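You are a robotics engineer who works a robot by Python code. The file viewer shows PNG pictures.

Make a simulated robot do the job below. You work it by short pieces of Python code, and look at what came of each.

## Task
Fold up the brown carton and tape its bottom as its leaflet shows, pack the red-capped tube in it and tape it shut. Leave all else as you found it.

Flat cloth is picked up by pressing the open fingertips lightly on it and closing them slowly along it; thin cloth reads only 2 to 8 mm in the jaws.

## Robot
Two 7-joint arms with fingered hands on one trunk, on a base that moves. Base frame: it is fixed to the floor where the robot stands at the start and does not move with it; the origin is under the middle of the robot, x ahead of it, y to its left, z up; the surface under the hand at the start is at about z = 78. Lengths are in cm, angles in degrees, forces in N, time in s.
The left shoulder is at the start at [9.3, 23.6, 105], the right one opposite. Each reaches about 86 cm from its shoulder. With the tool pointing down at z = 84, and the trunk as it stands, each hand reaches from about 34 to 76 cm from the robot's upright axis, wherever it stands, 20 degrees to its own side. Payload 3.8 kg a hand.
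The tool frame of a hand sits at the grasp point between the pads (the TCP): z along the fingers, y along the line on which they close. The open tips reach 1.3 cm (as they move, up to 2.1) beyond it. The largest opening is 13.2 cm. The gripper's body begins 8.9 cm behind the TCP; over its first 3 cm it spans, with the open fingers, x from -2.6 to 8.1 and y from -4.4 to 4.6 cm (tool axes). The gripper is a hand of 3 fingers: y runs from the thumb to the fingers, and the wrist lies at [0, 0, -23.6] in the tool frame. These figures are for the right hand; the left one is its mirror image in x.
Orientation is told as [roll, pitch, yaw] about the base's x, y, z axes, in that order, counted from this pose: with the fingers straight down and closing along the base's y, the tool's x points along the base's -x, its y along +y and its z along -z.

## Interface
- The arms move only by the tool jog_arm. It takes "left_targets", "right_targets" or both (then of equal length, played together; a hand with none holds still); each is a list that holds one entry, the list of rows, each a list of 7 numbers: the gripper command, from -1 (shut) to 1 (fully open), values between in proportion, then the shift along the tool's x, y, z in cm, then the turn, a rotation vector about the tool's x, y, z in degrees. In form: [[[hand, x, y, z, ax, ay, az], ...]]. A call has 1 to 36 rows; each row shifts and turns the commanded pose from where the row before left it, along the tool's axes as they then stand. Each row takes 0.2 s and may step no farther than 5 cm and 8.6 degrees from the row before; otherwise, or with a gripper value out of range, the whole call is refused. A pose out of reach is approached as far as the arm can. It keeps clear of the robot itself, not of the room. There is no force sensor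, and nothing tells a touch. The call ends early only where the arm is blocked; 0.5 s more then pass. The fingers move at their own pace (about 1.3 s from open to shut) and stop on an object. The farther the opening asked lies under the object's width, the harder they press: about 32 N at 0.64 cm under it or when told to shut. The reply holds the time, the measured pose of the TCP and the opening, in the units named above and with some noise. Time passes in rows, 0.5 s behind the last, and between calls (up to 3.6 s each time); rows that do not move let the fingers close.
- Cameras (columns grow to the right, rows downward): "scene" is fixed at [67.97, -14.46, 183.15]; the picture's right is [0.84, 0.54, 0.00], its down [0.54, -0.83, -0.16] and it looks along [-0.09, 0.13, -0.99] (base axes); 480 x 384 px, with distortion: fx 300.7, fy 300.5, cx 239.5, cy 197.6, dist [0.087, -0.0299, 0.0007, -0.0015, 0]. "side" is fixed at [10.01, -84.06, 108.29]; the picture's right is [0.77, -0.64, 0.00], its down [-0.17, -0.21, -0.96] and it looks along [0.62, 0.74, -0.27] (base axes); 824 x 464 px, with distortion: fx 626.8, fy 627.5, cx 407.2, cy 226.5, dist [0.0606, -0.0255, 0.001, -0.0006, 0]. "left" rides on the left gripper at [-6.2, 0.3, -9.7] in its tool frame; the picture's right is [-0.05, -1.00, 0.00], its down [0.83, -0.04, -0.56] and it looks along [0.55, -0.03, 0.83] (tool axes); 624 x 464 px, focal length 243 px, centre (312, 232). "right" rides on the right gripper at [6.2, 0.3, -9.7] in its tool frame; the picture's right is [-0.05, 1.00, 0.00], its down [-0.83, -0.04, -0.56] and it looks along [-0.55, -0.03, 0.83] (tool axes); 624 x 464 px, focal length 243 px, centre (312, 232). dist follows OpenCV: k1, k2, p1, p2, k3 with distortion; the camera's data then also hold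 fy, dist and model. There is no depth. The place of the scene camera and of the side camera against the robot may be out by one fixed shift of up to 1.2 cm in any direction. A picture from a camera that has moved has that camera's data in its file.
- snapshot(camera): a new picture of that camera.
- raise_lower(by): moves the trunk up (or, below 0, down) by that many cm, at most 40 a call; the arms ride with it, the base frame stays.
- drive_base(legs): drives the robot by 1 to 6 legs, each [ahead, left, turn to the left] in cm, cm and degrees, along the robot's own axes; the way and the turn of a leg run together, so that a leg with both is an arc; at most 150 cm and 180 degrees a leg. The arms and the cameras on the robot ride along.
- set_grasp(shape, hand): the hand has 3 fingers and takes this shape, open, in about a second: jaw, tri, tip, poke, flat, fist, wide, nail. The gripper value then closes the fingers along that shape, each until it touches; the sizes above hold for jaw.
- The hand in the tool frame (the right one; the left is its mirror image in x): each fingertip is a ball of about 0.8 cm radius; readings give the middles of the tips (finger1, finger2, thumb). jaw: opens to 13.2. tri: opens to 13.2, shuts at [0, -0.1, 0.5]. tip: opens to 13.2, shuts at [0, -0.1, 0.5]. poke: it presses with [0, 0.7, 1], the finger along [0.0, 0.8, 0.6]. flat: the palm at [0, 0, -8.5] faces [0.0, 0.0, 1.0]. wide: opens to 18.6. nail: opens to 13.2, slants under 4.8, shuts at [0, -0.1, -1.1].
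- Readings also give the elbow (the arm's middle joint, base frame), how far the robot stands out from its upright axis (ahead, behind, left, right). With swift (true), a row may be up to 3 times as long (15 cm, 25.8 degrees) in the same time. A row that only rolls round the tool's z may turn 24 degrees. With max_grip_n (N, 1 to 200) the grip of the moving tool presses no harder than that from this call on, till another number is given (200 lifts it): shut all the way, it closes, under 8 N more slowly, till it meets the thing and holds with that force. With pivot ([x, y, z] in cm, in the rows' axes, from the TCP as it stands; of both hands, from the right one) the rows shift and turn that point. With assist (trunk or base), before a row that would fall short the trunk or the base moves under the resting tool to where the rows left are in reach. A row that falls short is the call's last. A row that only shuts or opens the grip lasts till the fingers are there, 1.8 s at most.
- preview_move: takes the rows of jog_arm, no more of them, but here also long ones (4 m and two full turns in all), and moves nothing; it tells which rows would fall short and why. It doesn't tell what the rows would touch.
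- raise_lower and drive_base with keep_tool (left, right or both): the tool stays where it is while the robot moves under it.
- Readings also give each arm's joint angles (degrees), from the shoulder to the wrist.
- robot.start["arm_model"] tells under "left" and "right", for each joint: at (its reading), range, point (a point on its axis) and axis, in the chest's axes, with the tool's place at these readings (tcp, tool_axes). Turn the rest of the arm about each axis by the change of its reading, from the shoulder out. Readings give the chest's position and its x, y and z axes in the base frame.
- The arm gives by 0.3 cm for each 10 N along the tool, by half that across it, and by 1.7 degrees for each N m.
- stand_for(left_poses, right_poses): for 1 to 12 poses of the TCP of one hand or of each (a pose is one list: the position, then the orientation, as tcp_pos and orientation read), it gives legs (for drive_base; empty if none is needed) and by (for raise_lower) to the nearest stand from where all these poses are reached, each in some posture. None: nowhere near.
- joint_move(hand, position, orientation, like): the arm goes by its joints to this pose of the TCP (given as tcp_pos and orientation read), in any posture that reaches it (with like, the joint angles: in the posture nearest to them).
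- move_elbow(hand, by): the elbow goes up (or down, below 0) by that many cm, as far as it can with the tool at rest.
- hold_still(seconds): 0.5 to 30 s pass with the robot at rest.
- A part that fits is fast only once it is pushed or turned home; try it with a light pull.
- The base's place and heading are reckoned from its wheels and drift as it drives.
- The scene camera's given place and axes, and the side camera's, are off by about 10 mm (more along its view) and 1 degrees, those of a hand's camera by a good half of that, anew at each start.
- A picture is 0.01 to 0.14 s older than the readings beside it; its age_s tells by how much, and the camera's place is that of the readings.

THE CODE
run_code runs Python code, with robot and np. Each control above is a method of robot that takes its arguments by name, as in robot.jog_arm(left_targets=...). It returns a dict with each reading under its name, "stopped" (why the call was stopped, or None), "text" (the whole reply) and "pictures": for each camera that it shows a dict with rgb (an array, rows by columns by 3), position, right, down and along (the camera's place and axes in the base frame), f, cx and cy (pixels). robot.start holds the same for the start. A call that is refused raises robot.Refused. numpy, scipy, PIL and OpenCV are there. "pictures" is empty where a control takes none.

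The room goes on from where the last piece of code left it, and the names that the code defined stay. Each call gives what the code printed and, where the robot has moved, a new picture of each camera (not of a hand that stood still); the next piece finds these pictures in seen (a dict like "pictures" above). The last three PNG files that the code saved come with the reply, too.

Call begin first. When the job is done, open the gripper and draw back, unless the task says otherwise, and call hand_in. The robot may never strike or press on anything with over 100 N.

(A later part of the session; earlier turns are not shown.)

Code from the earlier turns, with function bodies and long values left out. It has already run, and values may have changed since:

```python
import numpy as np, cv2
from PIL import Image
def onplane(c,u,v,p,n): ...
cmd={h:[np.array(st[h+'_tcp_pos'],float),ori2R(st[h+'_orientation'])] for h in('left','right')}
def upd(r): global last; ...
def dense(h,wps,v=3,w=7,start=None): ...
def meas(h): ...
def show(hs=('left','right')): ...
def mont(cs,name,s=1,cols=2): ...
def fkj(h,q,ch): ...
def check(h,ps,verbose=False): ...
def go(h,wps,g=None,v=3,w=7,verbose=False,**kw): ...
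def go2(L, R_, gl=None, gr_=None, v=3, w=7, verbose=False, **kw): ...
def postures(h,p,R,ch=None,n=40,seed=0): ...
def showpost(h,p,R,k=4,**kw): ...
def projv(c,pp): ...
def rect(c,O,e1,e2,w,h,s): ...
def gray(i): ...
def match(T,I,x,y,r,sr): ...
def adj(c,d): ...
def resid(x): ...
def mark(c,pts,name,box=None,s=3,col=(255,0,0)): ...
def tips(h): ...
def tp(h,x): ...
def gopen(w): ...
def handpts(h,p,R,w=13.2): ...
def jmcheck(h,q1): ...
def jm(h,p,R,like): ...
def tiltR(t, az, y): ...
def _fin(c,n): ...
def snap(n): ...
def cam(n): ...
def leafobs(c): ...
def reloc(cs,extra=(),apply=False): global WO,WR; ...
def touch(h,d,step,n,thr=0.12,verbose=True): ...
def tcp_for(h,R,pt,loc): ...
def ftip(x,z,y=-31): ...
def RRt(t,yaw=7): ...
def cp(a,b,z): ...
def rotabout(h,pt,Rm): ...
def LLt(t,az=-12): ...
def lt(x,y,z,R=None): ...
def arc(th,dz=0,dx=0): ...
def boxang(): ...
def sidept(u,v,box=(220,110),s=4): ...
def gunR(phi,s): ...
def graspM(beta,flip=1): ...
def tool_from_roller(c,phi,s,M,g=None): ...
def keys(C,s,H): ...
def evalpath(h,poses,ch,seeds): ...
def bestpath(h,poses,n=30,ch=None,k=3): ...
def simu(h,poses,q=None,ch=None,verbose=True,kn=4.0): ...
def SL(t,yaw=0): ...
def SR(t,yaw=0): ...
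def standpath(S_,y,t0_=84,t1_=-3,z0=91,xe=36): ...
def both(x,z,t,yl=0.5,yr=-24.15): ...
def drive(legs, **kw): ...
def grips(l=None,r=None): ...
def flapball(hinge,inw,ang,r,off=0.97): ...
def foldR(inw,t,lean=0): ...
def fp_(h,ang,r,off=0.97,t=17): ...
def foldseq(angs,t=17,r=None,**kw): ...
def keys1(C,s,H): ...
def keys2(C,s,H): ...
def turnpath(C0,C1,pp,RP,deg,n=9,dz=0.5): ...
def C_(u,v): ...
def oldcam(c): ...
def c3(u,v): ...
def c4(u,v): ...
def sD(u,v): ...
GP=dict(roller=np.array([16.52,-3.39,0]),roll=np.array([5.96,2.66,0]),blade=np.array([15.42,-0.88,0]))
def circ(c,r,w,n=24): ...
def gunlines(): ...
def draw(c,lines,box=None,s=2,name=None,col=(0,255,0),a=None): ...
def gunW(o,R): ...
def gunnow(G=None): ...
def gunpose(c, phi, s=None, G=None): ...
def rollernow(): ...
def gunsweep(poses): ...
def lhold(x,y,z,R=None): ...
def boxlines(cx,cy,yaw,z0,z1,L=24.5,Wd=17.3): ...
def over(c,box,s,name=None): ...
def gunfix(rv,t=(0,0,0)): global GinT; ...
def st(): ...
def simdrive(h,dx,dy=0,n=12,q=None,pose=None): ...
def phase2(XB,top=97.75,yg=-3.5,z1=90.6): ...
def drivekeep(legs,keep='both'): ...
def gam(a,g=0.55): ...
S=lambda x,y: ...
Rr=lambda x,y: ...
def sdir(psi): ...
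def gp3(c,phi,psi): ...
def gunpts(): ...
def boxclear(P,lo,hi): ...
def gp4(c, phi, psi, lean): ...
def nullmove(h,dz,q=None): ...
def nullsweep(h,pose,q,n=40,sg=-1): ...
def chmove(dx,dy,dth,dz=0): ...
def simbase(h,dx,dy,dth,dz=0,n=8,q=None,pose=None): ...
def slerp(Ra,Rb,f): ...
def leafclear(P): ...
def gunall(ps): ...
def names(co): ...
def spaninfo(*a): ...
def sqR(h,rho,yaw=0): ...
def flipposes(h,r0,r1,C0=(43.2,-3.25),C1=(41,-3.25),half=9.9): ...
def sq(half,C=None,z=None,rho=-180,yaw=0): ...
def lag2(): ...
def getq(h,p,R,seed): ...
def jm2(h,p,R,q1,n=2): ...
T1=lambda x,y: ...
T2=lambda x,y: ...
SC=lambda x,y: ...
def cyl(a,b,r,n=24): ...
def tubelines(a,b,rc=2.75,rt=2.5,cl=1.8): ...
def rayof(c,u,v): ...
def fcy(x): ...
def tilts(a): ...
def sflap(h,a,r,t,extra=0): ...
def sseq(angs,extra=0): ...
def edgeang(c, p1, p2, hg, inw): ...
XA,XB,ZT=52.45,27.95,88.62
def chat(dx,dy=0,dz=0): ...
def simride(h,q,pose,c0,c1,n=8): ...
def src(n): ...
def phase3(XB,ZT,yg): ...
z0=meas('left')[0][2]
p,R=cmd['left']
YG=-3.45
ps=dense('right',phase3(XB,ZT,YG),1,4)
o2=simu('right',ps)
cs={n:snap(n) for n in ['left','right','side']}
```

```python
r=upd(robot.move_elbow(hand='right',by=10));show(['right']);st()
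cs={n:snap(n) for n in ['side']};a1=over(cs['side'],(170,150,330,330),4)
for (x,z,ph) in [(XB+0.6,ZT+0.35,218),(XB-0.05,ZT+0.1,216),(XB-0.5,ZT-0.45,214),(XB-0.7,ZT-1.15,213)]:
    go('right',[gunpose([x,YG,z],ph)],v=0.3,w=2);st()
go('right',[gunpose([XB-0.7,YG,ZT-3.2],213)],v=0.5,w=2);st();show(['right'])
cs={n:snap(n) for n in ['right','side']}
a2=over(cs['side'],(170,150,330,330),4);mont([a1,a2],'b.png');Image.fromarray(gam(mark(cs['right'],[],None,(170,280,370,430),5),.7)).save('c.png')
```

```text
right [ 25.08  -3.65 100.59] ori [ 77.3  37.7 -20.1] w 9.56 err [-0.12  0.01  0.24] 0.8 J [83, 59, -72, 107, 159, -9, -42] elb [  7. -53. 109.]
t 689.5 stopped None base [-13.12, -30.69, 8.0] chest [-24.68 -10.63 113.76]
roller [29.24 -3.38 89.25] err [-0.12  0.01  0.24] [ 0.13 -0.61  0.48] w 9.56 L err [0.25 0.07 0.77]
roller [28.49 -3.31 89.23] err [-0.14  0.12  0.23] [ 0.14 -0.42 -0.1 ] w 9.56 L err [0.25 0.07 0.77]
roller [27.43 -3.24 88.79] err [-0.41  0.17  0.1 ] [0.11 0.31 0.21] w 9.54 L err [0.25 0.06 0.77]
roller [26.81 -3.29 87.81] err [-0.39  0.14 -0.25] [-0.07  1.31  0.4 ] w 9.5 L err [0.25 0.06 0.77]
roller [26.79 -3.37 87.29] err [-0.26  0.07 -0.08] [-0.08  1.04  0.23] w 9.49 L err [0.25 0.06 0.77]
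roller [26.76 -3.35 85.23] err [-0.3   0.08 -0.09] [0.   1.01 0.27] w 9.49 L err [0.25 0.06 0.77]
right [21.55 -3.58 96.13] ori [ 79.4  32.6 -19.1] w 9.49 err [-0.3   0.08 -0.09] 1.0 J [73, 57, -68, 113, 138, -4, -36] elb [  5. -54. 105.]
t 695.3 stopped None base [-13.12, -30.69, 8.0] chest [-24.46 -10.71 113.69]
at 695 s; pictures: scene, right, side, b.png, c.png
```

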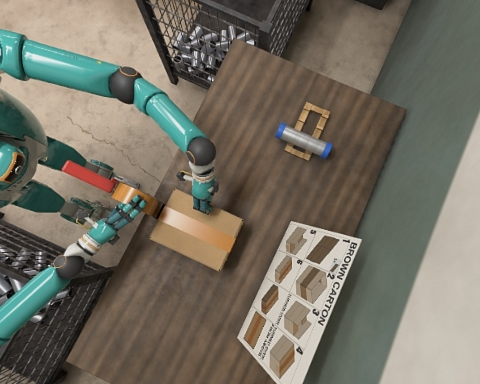

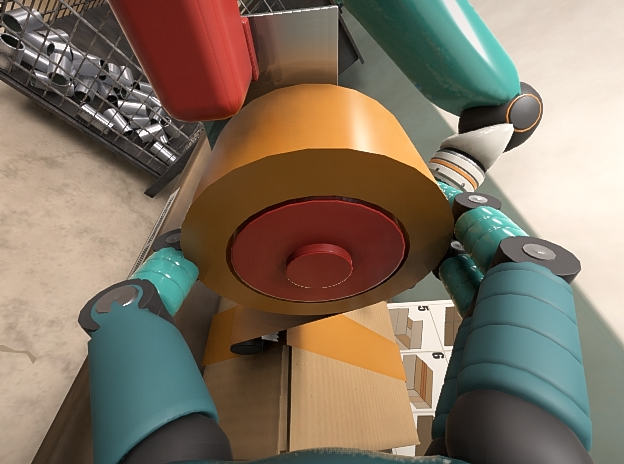

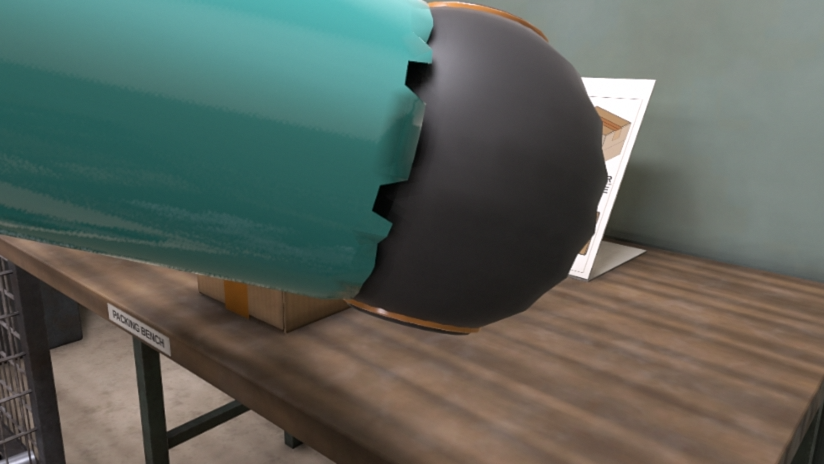

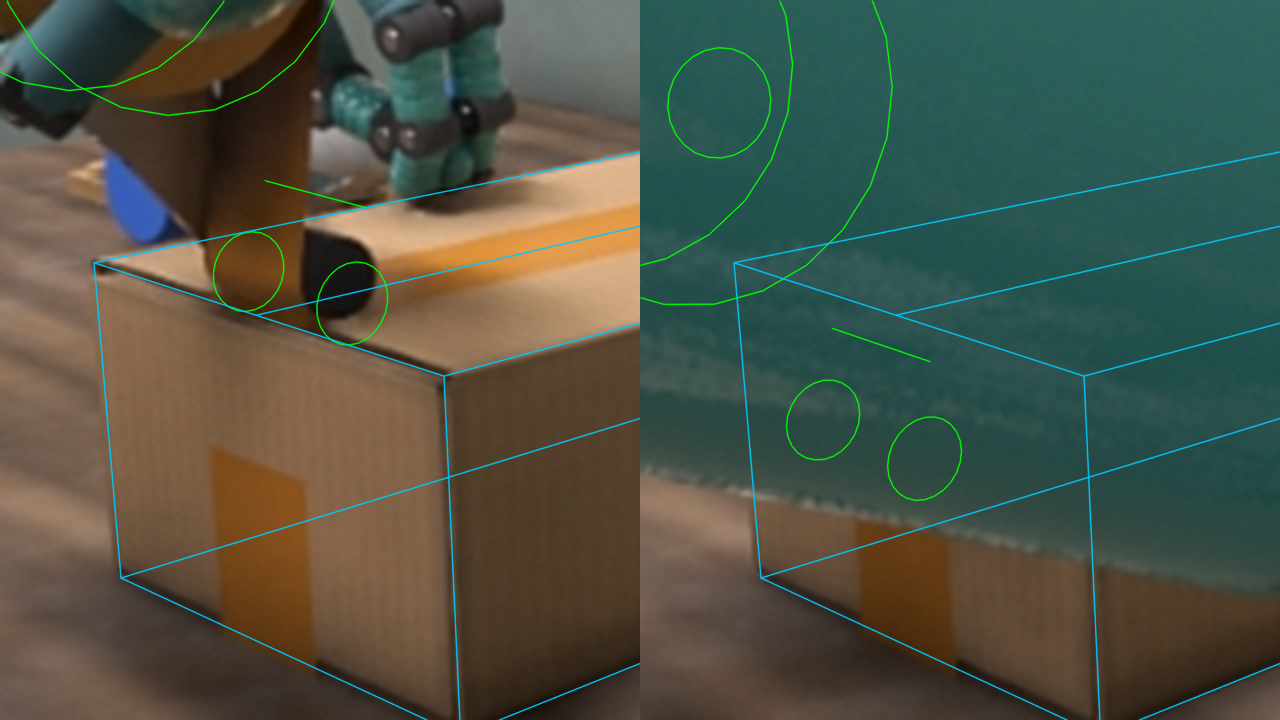

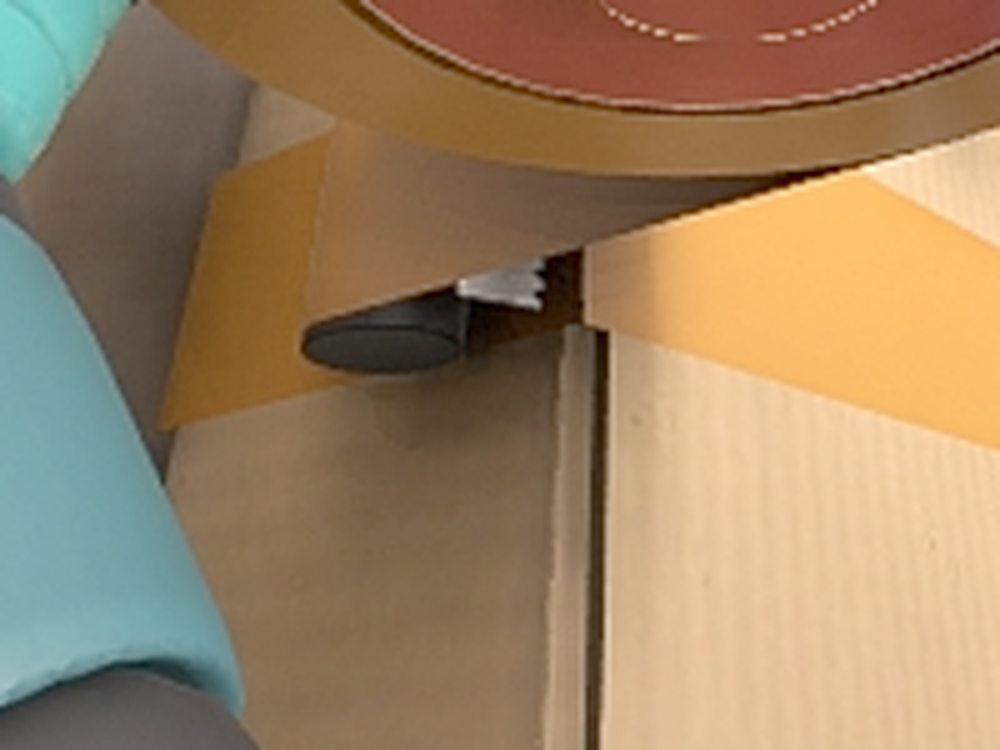

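```python
go('right',[gunpose([XB-0.7,YG,ZT-4.8],213)],v=0.5,w=2,verbose=True);st()
go('right',[gunpose([XB-0.7,YG,ZT-6.0],213)],v=0.4,w=2);st();show(['right']);print(tips('right'))
cs={n:snap(n) for n in ['right','side','scene']}
Image.fromarray(gam(mark(cs['right'],[],None,(170,280,370,430),5),.7)).save('c.png');over(cs['right'],(130,200,480,464),2.5,'b.png');over(cs['scene'],(40,140,260,300),5,'a.png')
```

```text
sim right maxerr 0.01 min elbow z 103 min wrist z 98 end elbow [  4. -53. 103.] qend [ 69.  56. -66. 111. 137.  -5. -38.] margins [ 98.  79.  80.  32.  26. 110. 134.]
roller [26.86 -3.36 83.66] err [-0.24  0.09 -0.08] [-0.06  0.83  0.07] w 9.49 L err [0.26 0.06 0.77]
roller [26.82 -3.34 82.44] err [-0.23  0.1  -0.08] [-0.08  1.04  0.23] w 9.49 L err [0.26 0.06 0.77]
right [21.62 -3.56 93.34] ori [ 79.3  32.6 -19.2] w 9.49 err [-0.23  0.1  -0.08] 1.1 J [67, 55, -65, 110, 136, -6, -38] elb [  4. -53. 102.]
t 697.6 stopped None base [-13.12, -30.69, 8.0] chest [-24.46 -10.71 113.69]
[[23.9  -2.74 98.5 ]
 [25.69 -3.36 97.16]
 [18.44 -3.17 88.39]]
at 698 s; pictures: scene, right, side, c.png, b.png, a.png
```

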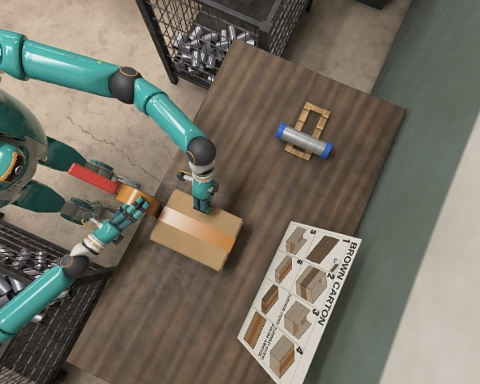

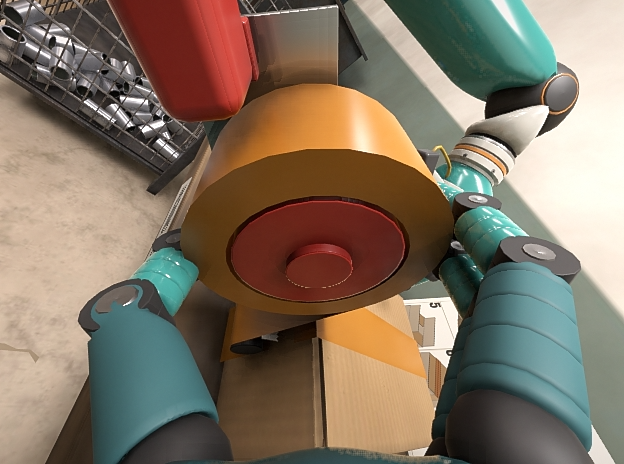

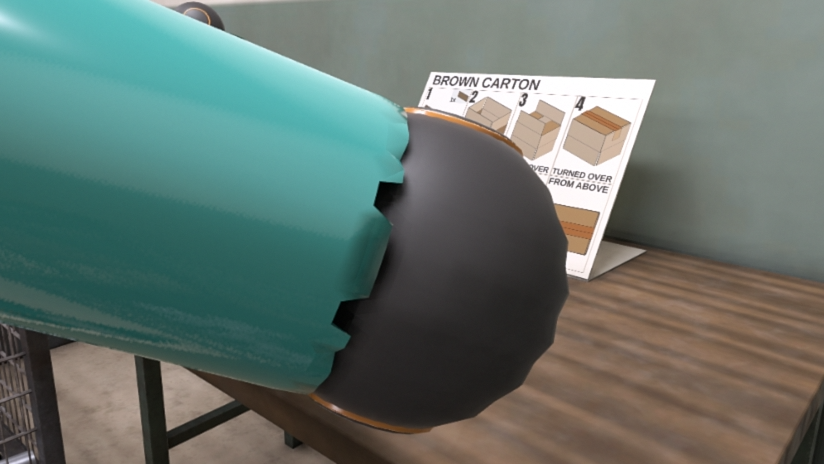

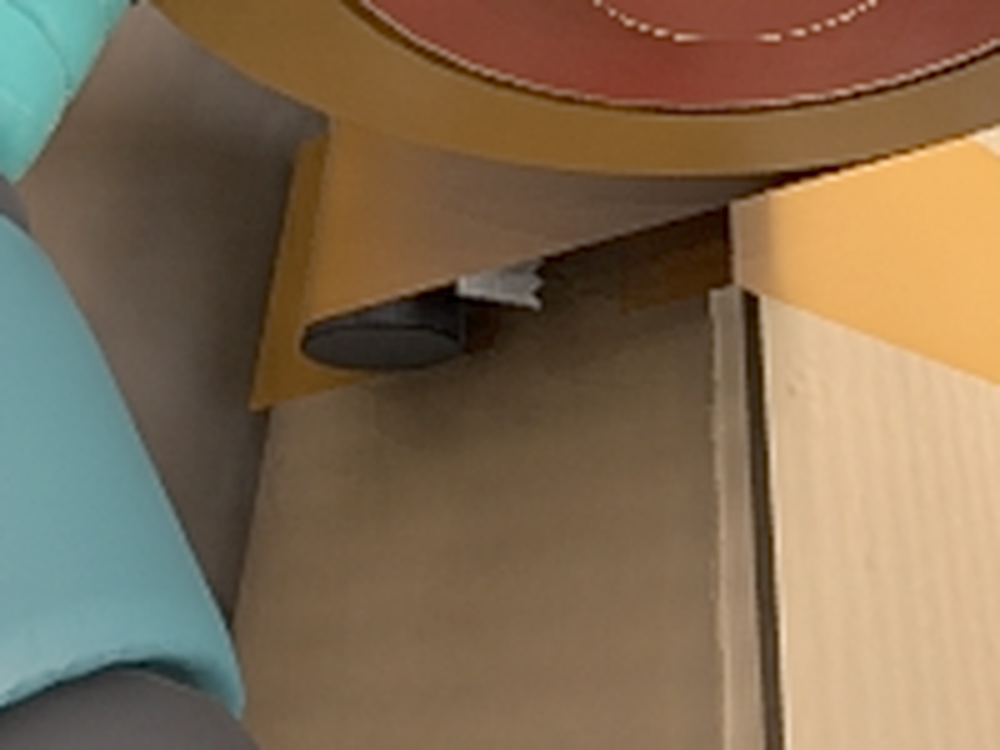

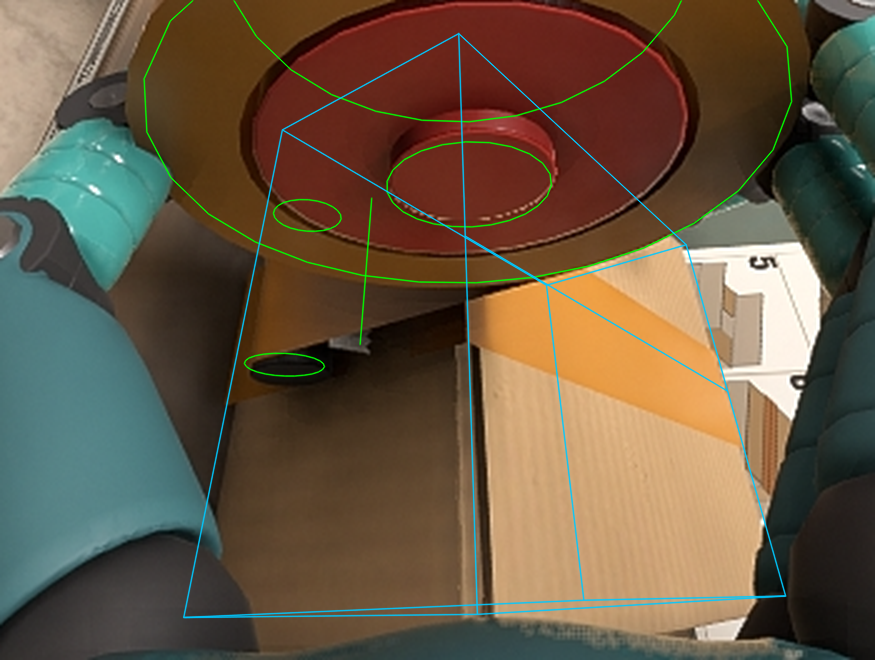

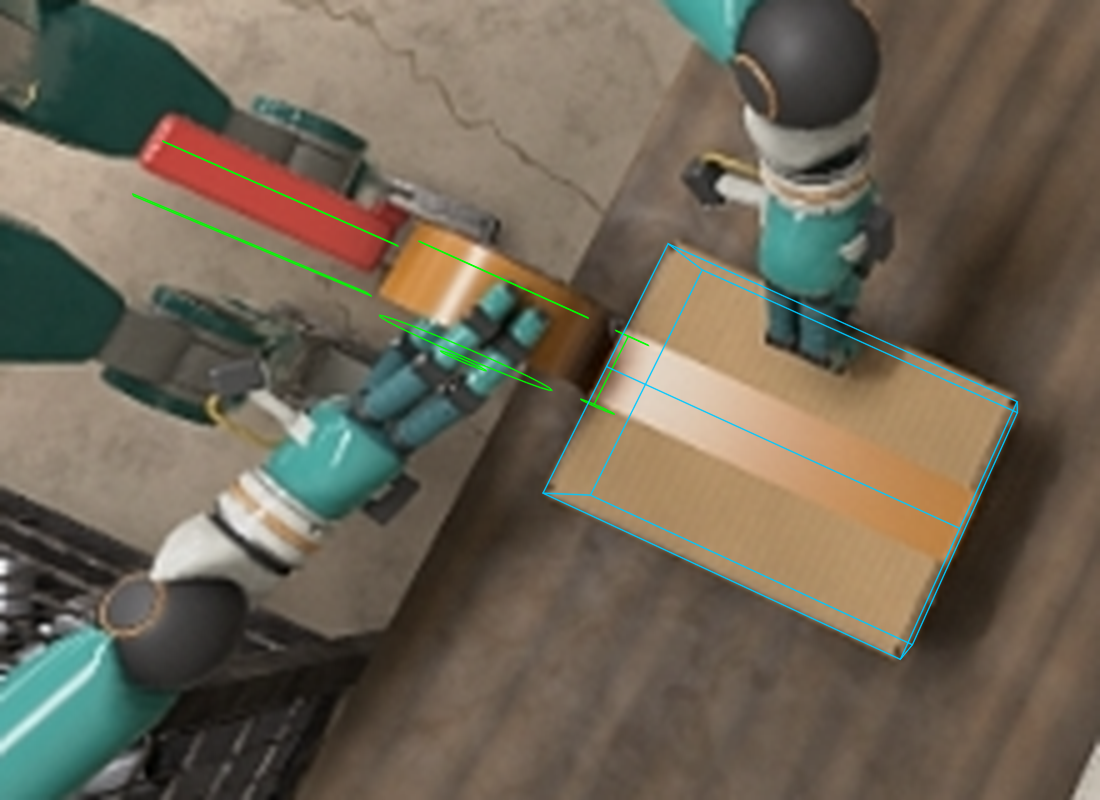

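```python
def enh(box=(215,295,335,365),s=10,name='a.png',n=6,hi_=70):
    A_=np.mean([snap('right')['rgb'].astype(float) for _ in range(n)],0);sub=A_[box[1]:box[3],box[0]:box[2]]
    lo,hi=np.percentile(sub.reshape(-1,3),0.5,axis=0),np.percentile(sub.reshape(-1,3),hi_,axis=0)
    en=np.clip((sub-lo*.5)/(hi.max()-lo*.5),0,1)**0.6*255;sz=(sub.shape[1]*s,sub.shape[0]*s)
    a=np.array(Image.fromarray(en.astype(np.uint8)).resize(sz,Image.BICUBIC))
    rb=(sub[...,2]+2)/(sub[...,0]+2);rb=np.clip(rb/0.7,0,1)*255
    b=np.array(Image.fromarray(rb.astype(np.uint8)).resize(sz,Image.BICUBIC))
    Image.fromarray(np.vstack([a,np.dstack([b]*3)])).save(name)
enh()
c=snap('right')
for nm,(x,y) in dict(top=(735,285),cell1end=(622,312),bottail_top=(497,350),bottom=(255,408)).items():
    print(nm,onplane(c,170+x/5-.5,280+y/5-.5,np.array([XB,0,0]),[1.,0,0]).round(2))
```

```text
top [27.95 -6.34 88.61]
cell1end [27.95 -6.31 86.61]
bottail_top [27.95 -6.39 84.14]
bottom [27.95 -6.32 78.29]
at 698 s; pictures: a.png
```

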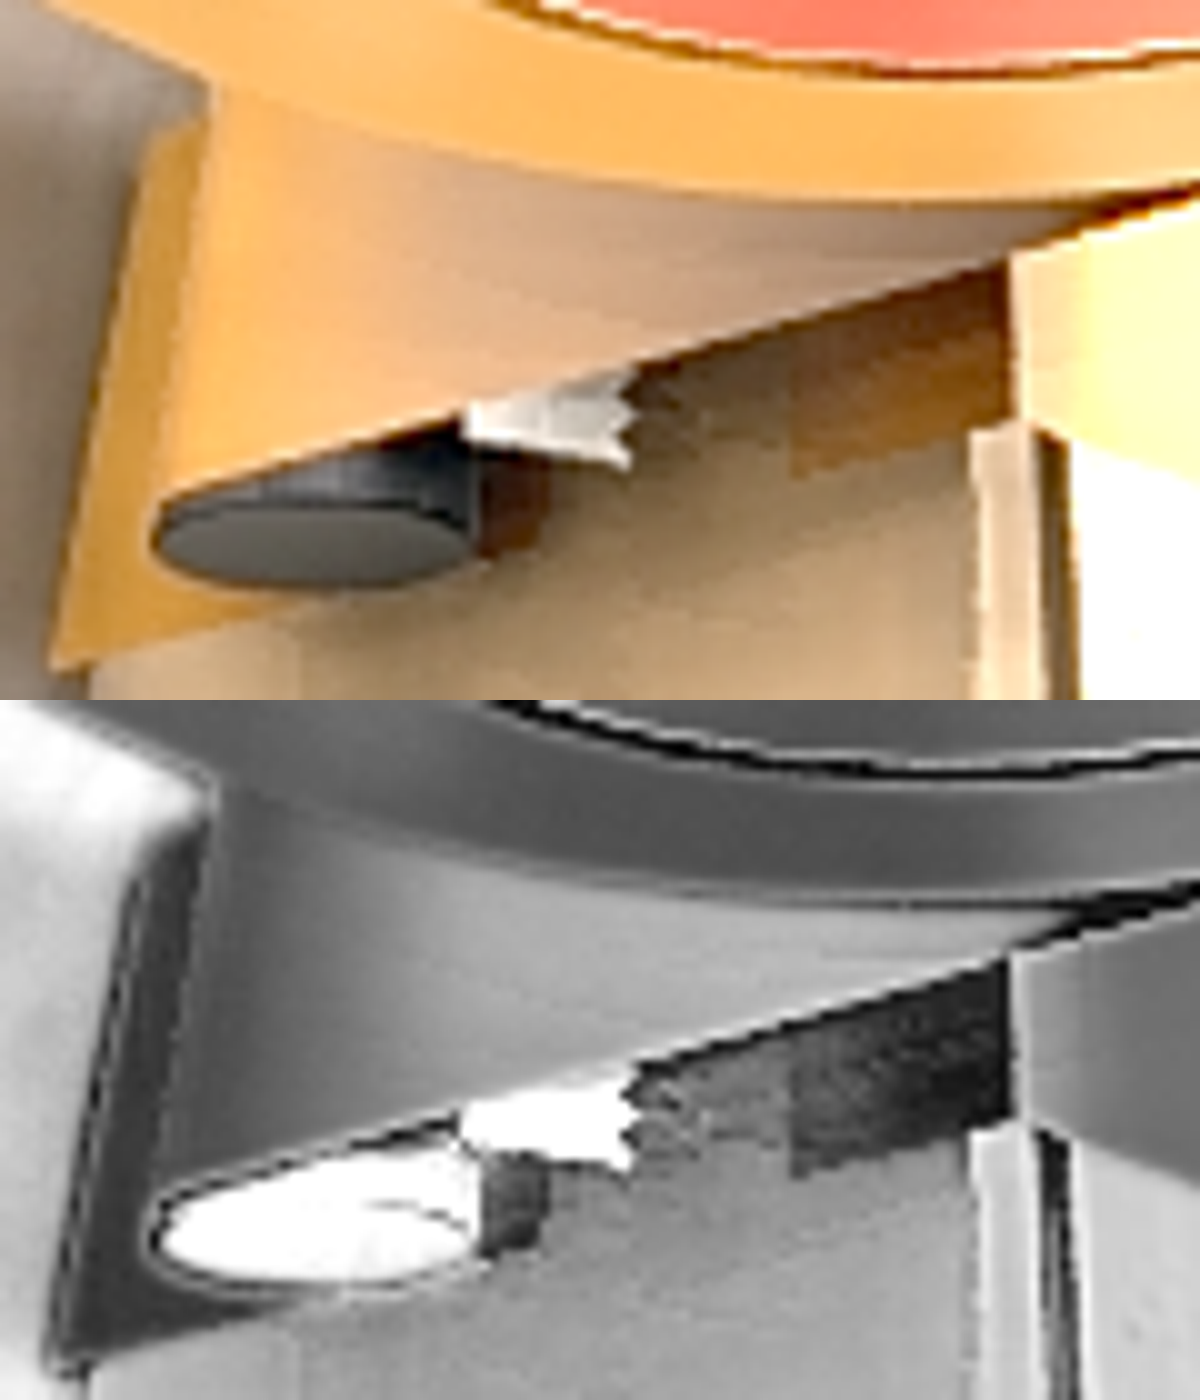

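```python
go('right',[gunpose([XB-2.3,YG,ZT-5.8],213)],v=0.3,w=2);st()
enh()
```

```text
roller [25.59 -3.45 82.73] err [-0.03  0.01 -0.07] [-0.1   0.2   0.07] w 9.5 L err [0.26 0.06 0.77]
at 699 s; pictures: scene, right, side, a.png
```

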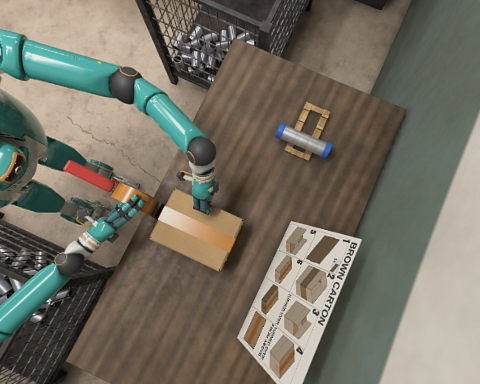

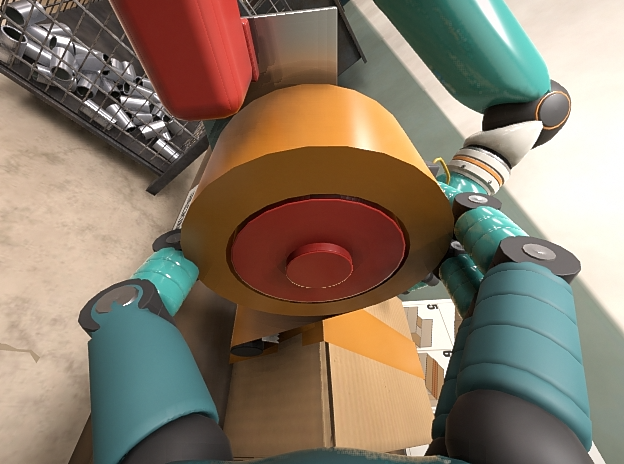

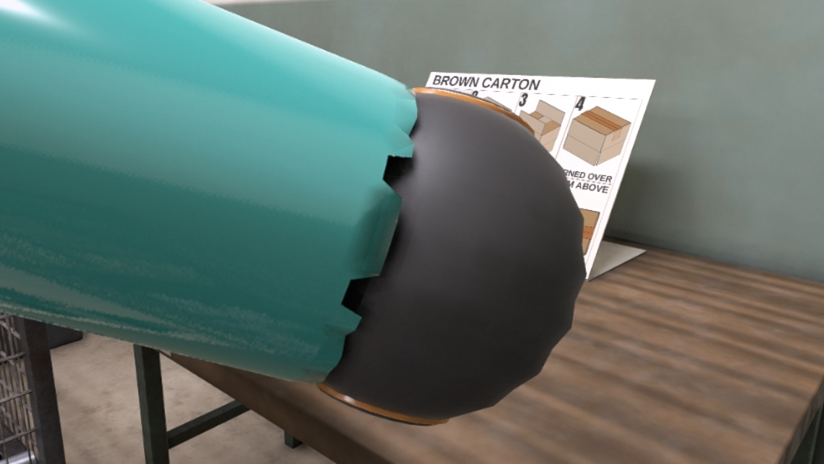

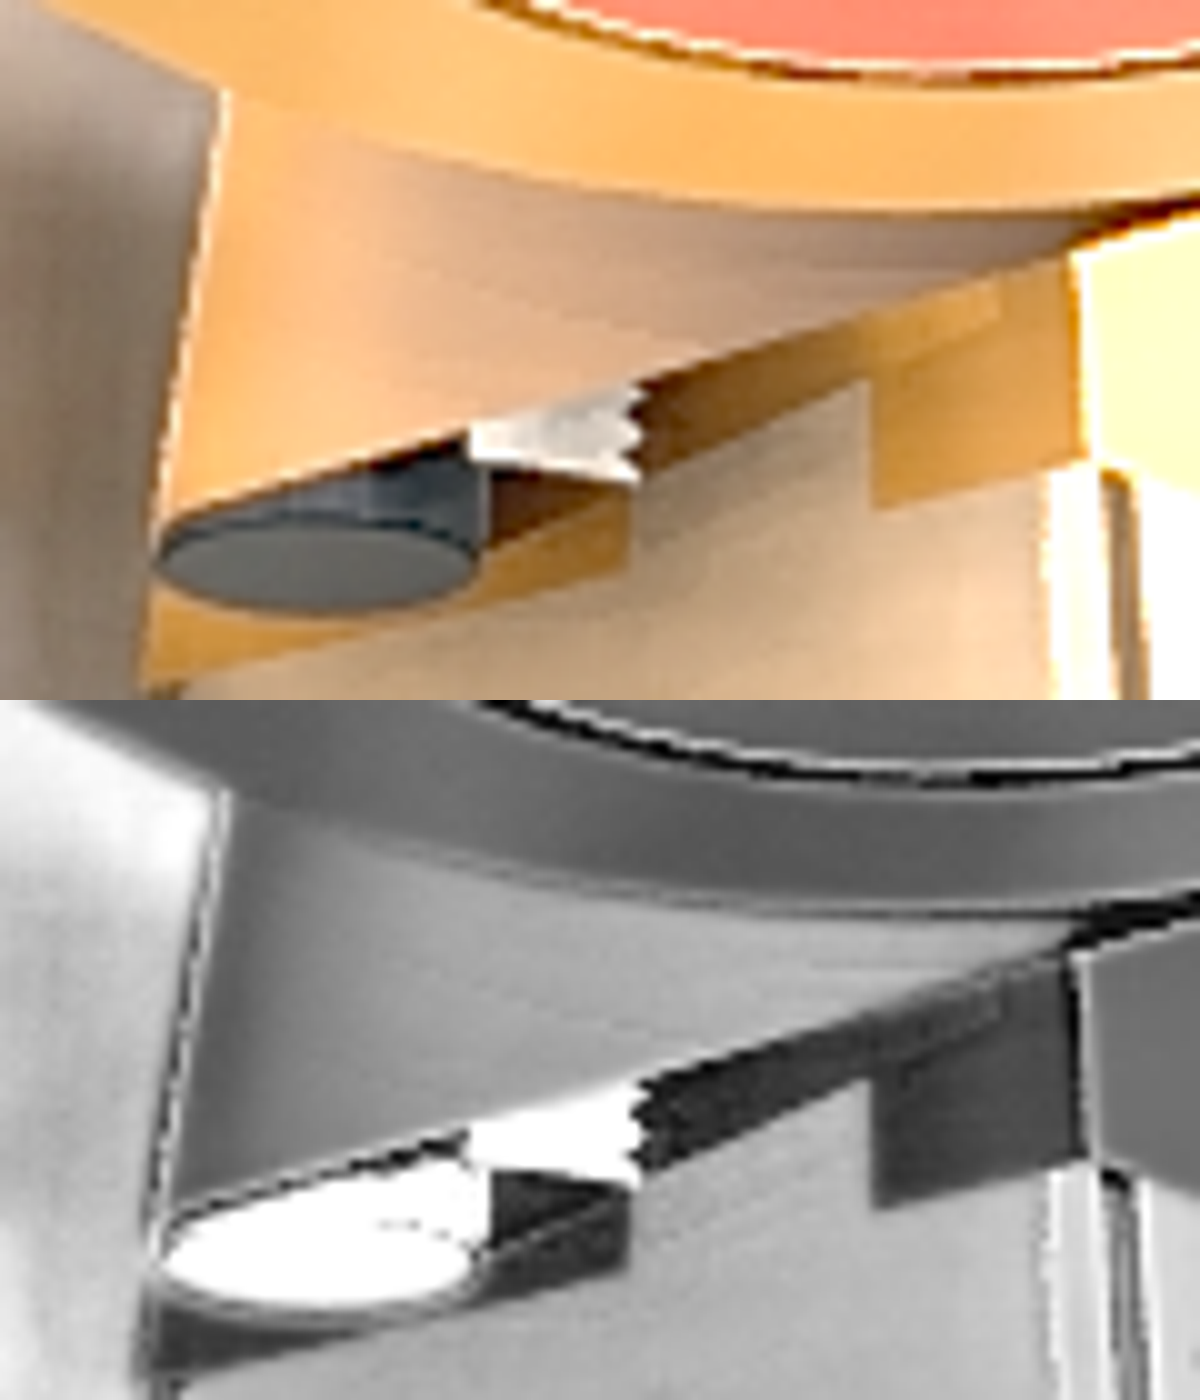

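```python
cp=cs['right'];c=snap('right')
print('pressed: roller end',onplane(cp,170+383/5-.5,280+343/5-.5,np.array([XB-1.2,0,0]),[1.,0,0]).round(2))
for so in (0,.2):
  print('standoff',so)
  for nm,(x,y) in dict(span_anchor=(1000,315),cell_top=(1090,460),cell_end=(875,508),bott=(628,570),bott2=(145,680)).items():
    print(' ',nm,onplane(c,215+x/10-.5,295+y/10-.5,np.array([XB-so,0,0]),[1.,0,0]).round(2))
print('now roller end',onplane(c,215+320/10-.5,295+562/10-.5,np.array([rollernow()[0],0,0]),[1.,0,0]).round(2),c['position'])
o,Rg_=gunnow();print('model end',o+Rg_@(GP['roller']+[0,0,2.68]),Rg_)
```

```text
pressed: roller end [26.75 -6.32 82.93]
standoff 0
  span_anchor [27.95 -5.16 87.97]
  cell_top [27.95 -6.35 88.73]
  cell_end [27.95 -6.33 86.77]
  bott [27.95 -6.34 84.27]
  bott2 [27.95 -6.29 78.39]
standoff 0.2
  span_anchor [27.75 -5.24 88.11]
  cell_top [27.75 -6.42 88.86]
  cell_end [27.75 -6.4  86.93]
  bott [27.75 -6.41 84.46]
  bott2 [27.75 -6.36 78.66]
now roller end [25.59 -6.59 83.36] [ 12.59 -11.68  98.79]
model end [25.59 -6.13 82.73] [[ 0.84  0.55  0.  ]
 [ 0.    0.   -1.  ]
 [-0.55  0.84  0.  ]]
at 699 s; pictures: none, as the robot has not moved
```

```python
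YG=-3.7
go('right',[gunpose([XB-1.9,YG,ZT-2.2],213)],v=0.5,w=2);st()
for dx in (-1.2,-0.7,-0.4):
    go('right',[gunpose([XB+dx,YG,ZT-2.1],213)],v=0.3,w=2);st()
go('right',[gunpose([XB-0.4,YG,ZT-4.0],213)],v=0.25,w=2);st()
enh()
```

```text
roller [25.86 -3.59 86.25] err [-0.15  0.12 -0.15] [-0.1   0.2   0.07] w 9.49 L err [0.26 0.06 0.77]
roller [26.55 -3.76 86.53] err [-0.16 -0.05  0.03] [-0.1   0.2   0.07] w 9.49 L err [0.26 0.06 0.77]
roller [26.73 -3.76 86.46] err [-0.38 -0.07  0.01] [-0.09  0.73  0.27] w 9.49 L err [0.26 0.06 0.77]
roller [26.94 -3.65 86.29] err [-0.37  0.02 -0.11] [-0.09  1.26  0.48] w 9.45 L err [0.25 0.07 0.77]
roller [26.86 -3.44 84.32] err [-0.41  0.23 -0.16] [-0.02  1.45  0.38] w 9.45 L err [0.26 0.06 0.77]
at 705 s; pictures: scene, right, side, a.png
```

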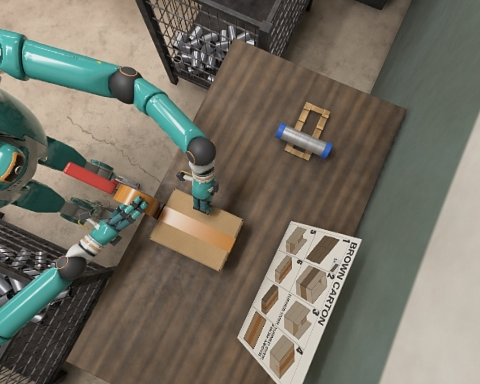

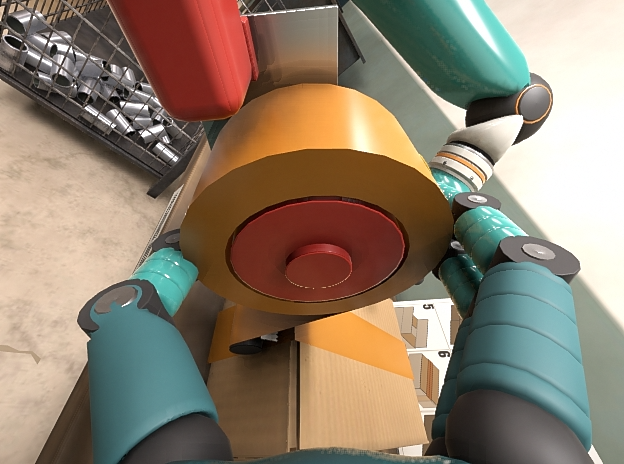

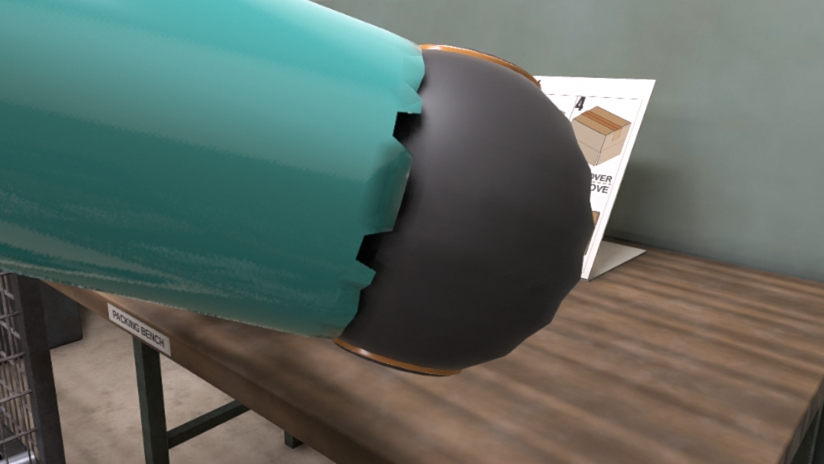

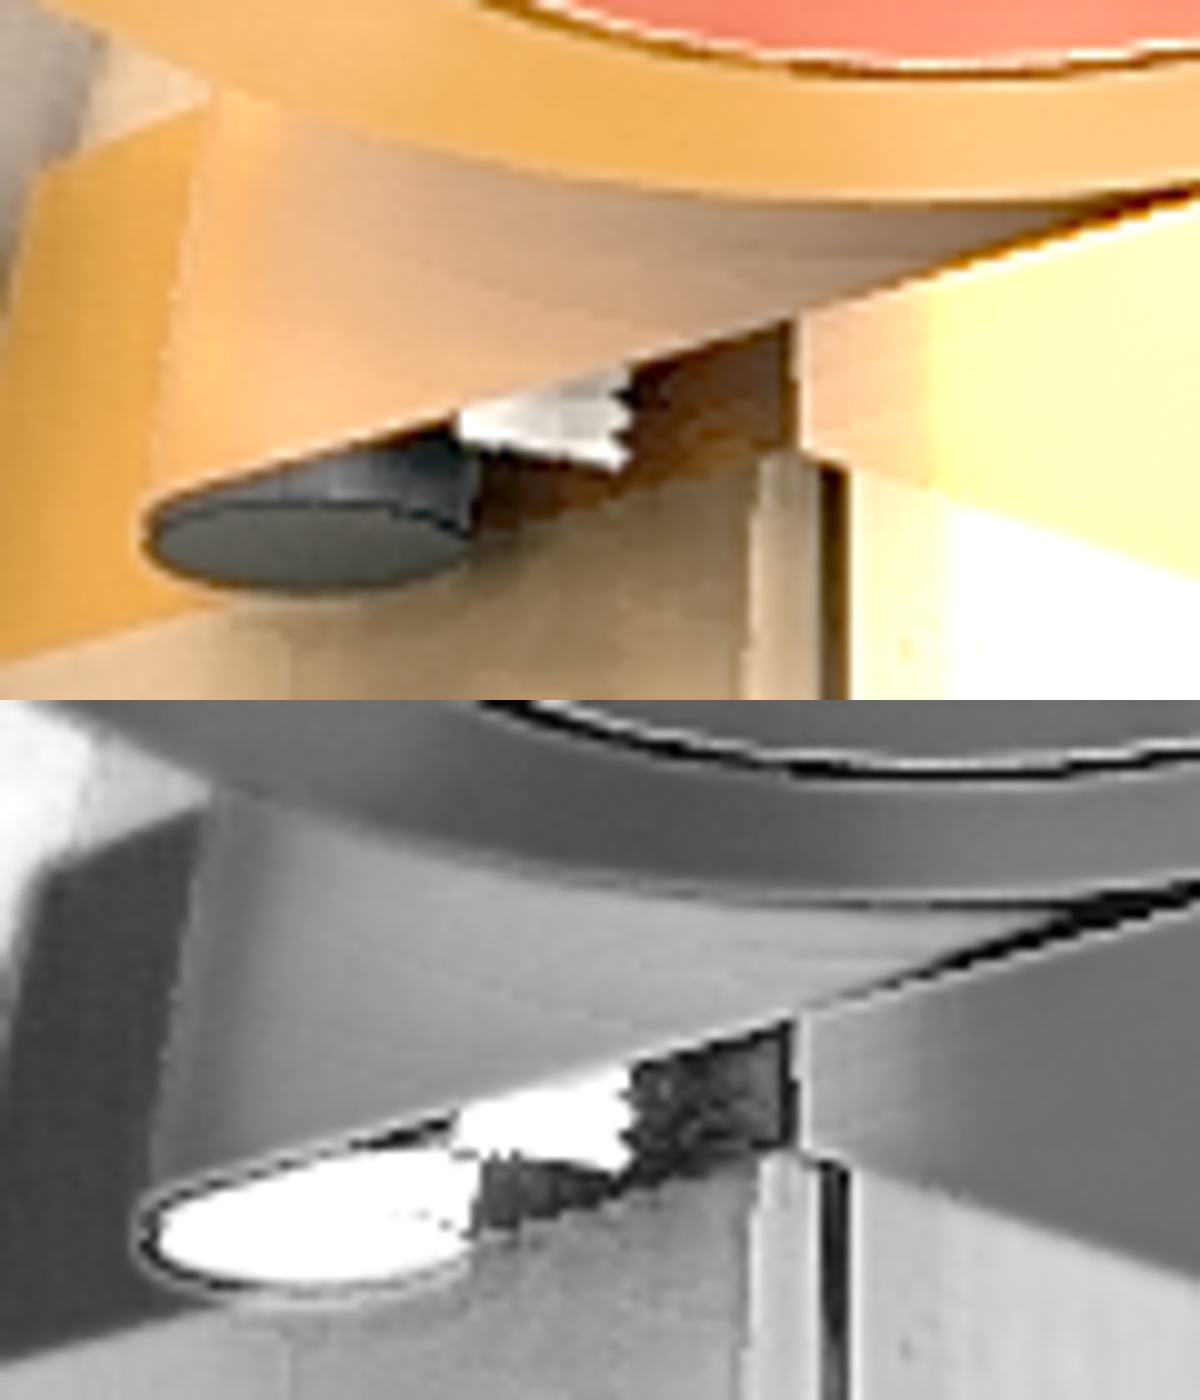

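```python
go('right',[gunpose([XB-0.4,YG,ZT-5.75],213)],v=0.25,w=2);st()
enh()
c=snap('right');print('roller end',onplane(c,215+310/10-.5,295+545/10-.5,np.array([XB-1.2,0,0]),[1.,0,0]).round(2))
```

```text
roller [26.87 -3.44 82.62] err [-0.42  0.24 -0.12] [-0.06  1.35  0.38] w 9.45 L err [0.26 0.06 0.77]
roller end [26.75 -6.48 83.07]
at 707 s; pictures: scene, right, side, a.png
```

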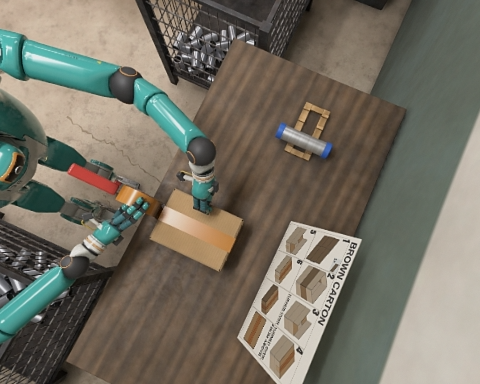

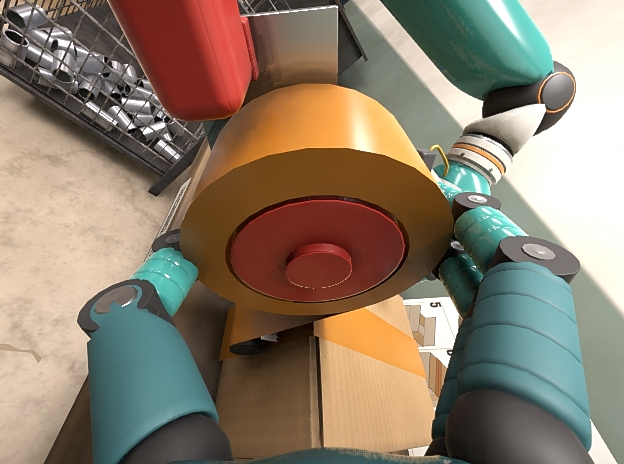

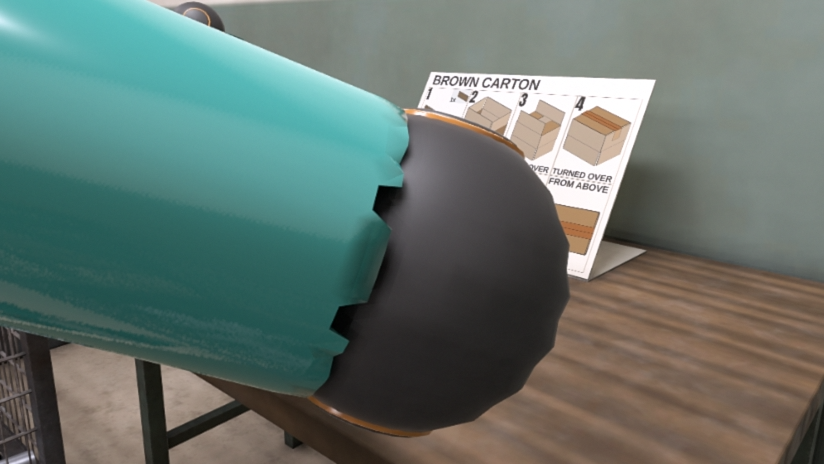

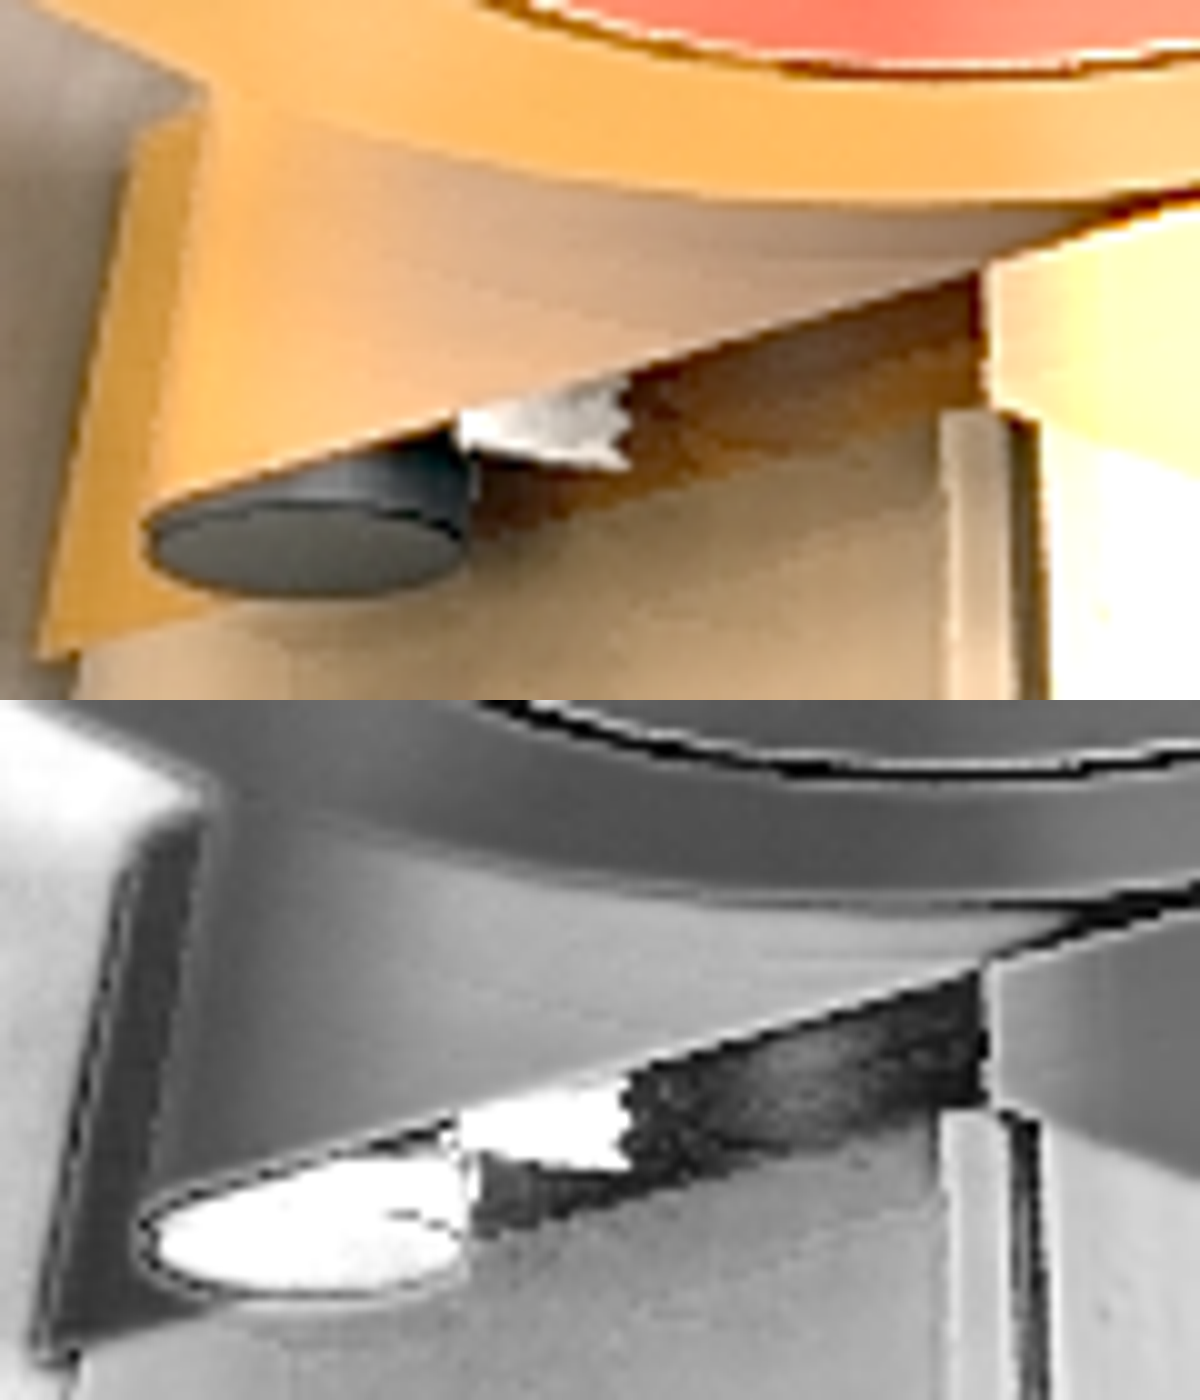

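```python
ims=[]
for dx,dz,ph in ((-0.65,-5.8,221),(-0.85,-5.8,228),(-0.85,-5.8,231),(-0.95,-5.7,235),(-1.1,-5.6,239)):
    ok=go('right',[gunpose([XB+dx,YG,ZT+dz],ph)],v=0.4,w=2);st()
    c=snap('right');ims.append(gam(mark(c,[],None,(210,300,330,380),5),.55))
    if not ok: break
mont(ims,'a.png',1,2);show()
c_scene=snap('scene');over(c_scene,(100,160,260,290),6,'b.png')
```

```text
roller [26.82 -3.58 82.67] err [-0.28  0.1  -0.09] [ 0.12  0.97 -0.07] w 9.45 L err [0.26 0.06 0.77]
roller [26.74 -3.7  82.91] err [-0.21 -0.    0.12] [-0.    0.73  0.16] w 9.45 L err [0.26 0.06 0.77]
roller [26.6  -3.61 82.84] err [-0.33  0.09  0.05] [-0.06  0.83  0.24] w 9.44 L err [0.26 0.06 0.77]
roller [26.41 -3.71 82.92] err [-0.43 -0.04  0.01] [0.12 0.76 0.18] w 9.44 L err [0.26 0.06 0.77]
roller [26.18 -3.64 82.99] err [-0.42  0.04 -0.03] [0.11 1.21 0.29] w 9.44 L err [0.26 0.06 0.77]
left [40.36  3.5  89.95] ori [  28.6    9.2 -175.5] w 0.0 err [0.26 0.06 0.77] 0.2 J [81, 36, -31, 57, 76, -83, -64] elb [  8.  23. 105.]
right [26.31 -3.87 95.07] ori [ 64.2  56.6 -30. ] w 9.44 err [-0.42  0.04 -0.03] 1.2 J [76, 53, -65, 97, 141, -22, -12] elb [  6. -51. 105.]
t 711.6 stopped None base [-13.12, -30.69, 8.0] chest [-24.5  -10.7  113.74]
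at 712 s; pictures: scene, right, side, a.png, b.png
```

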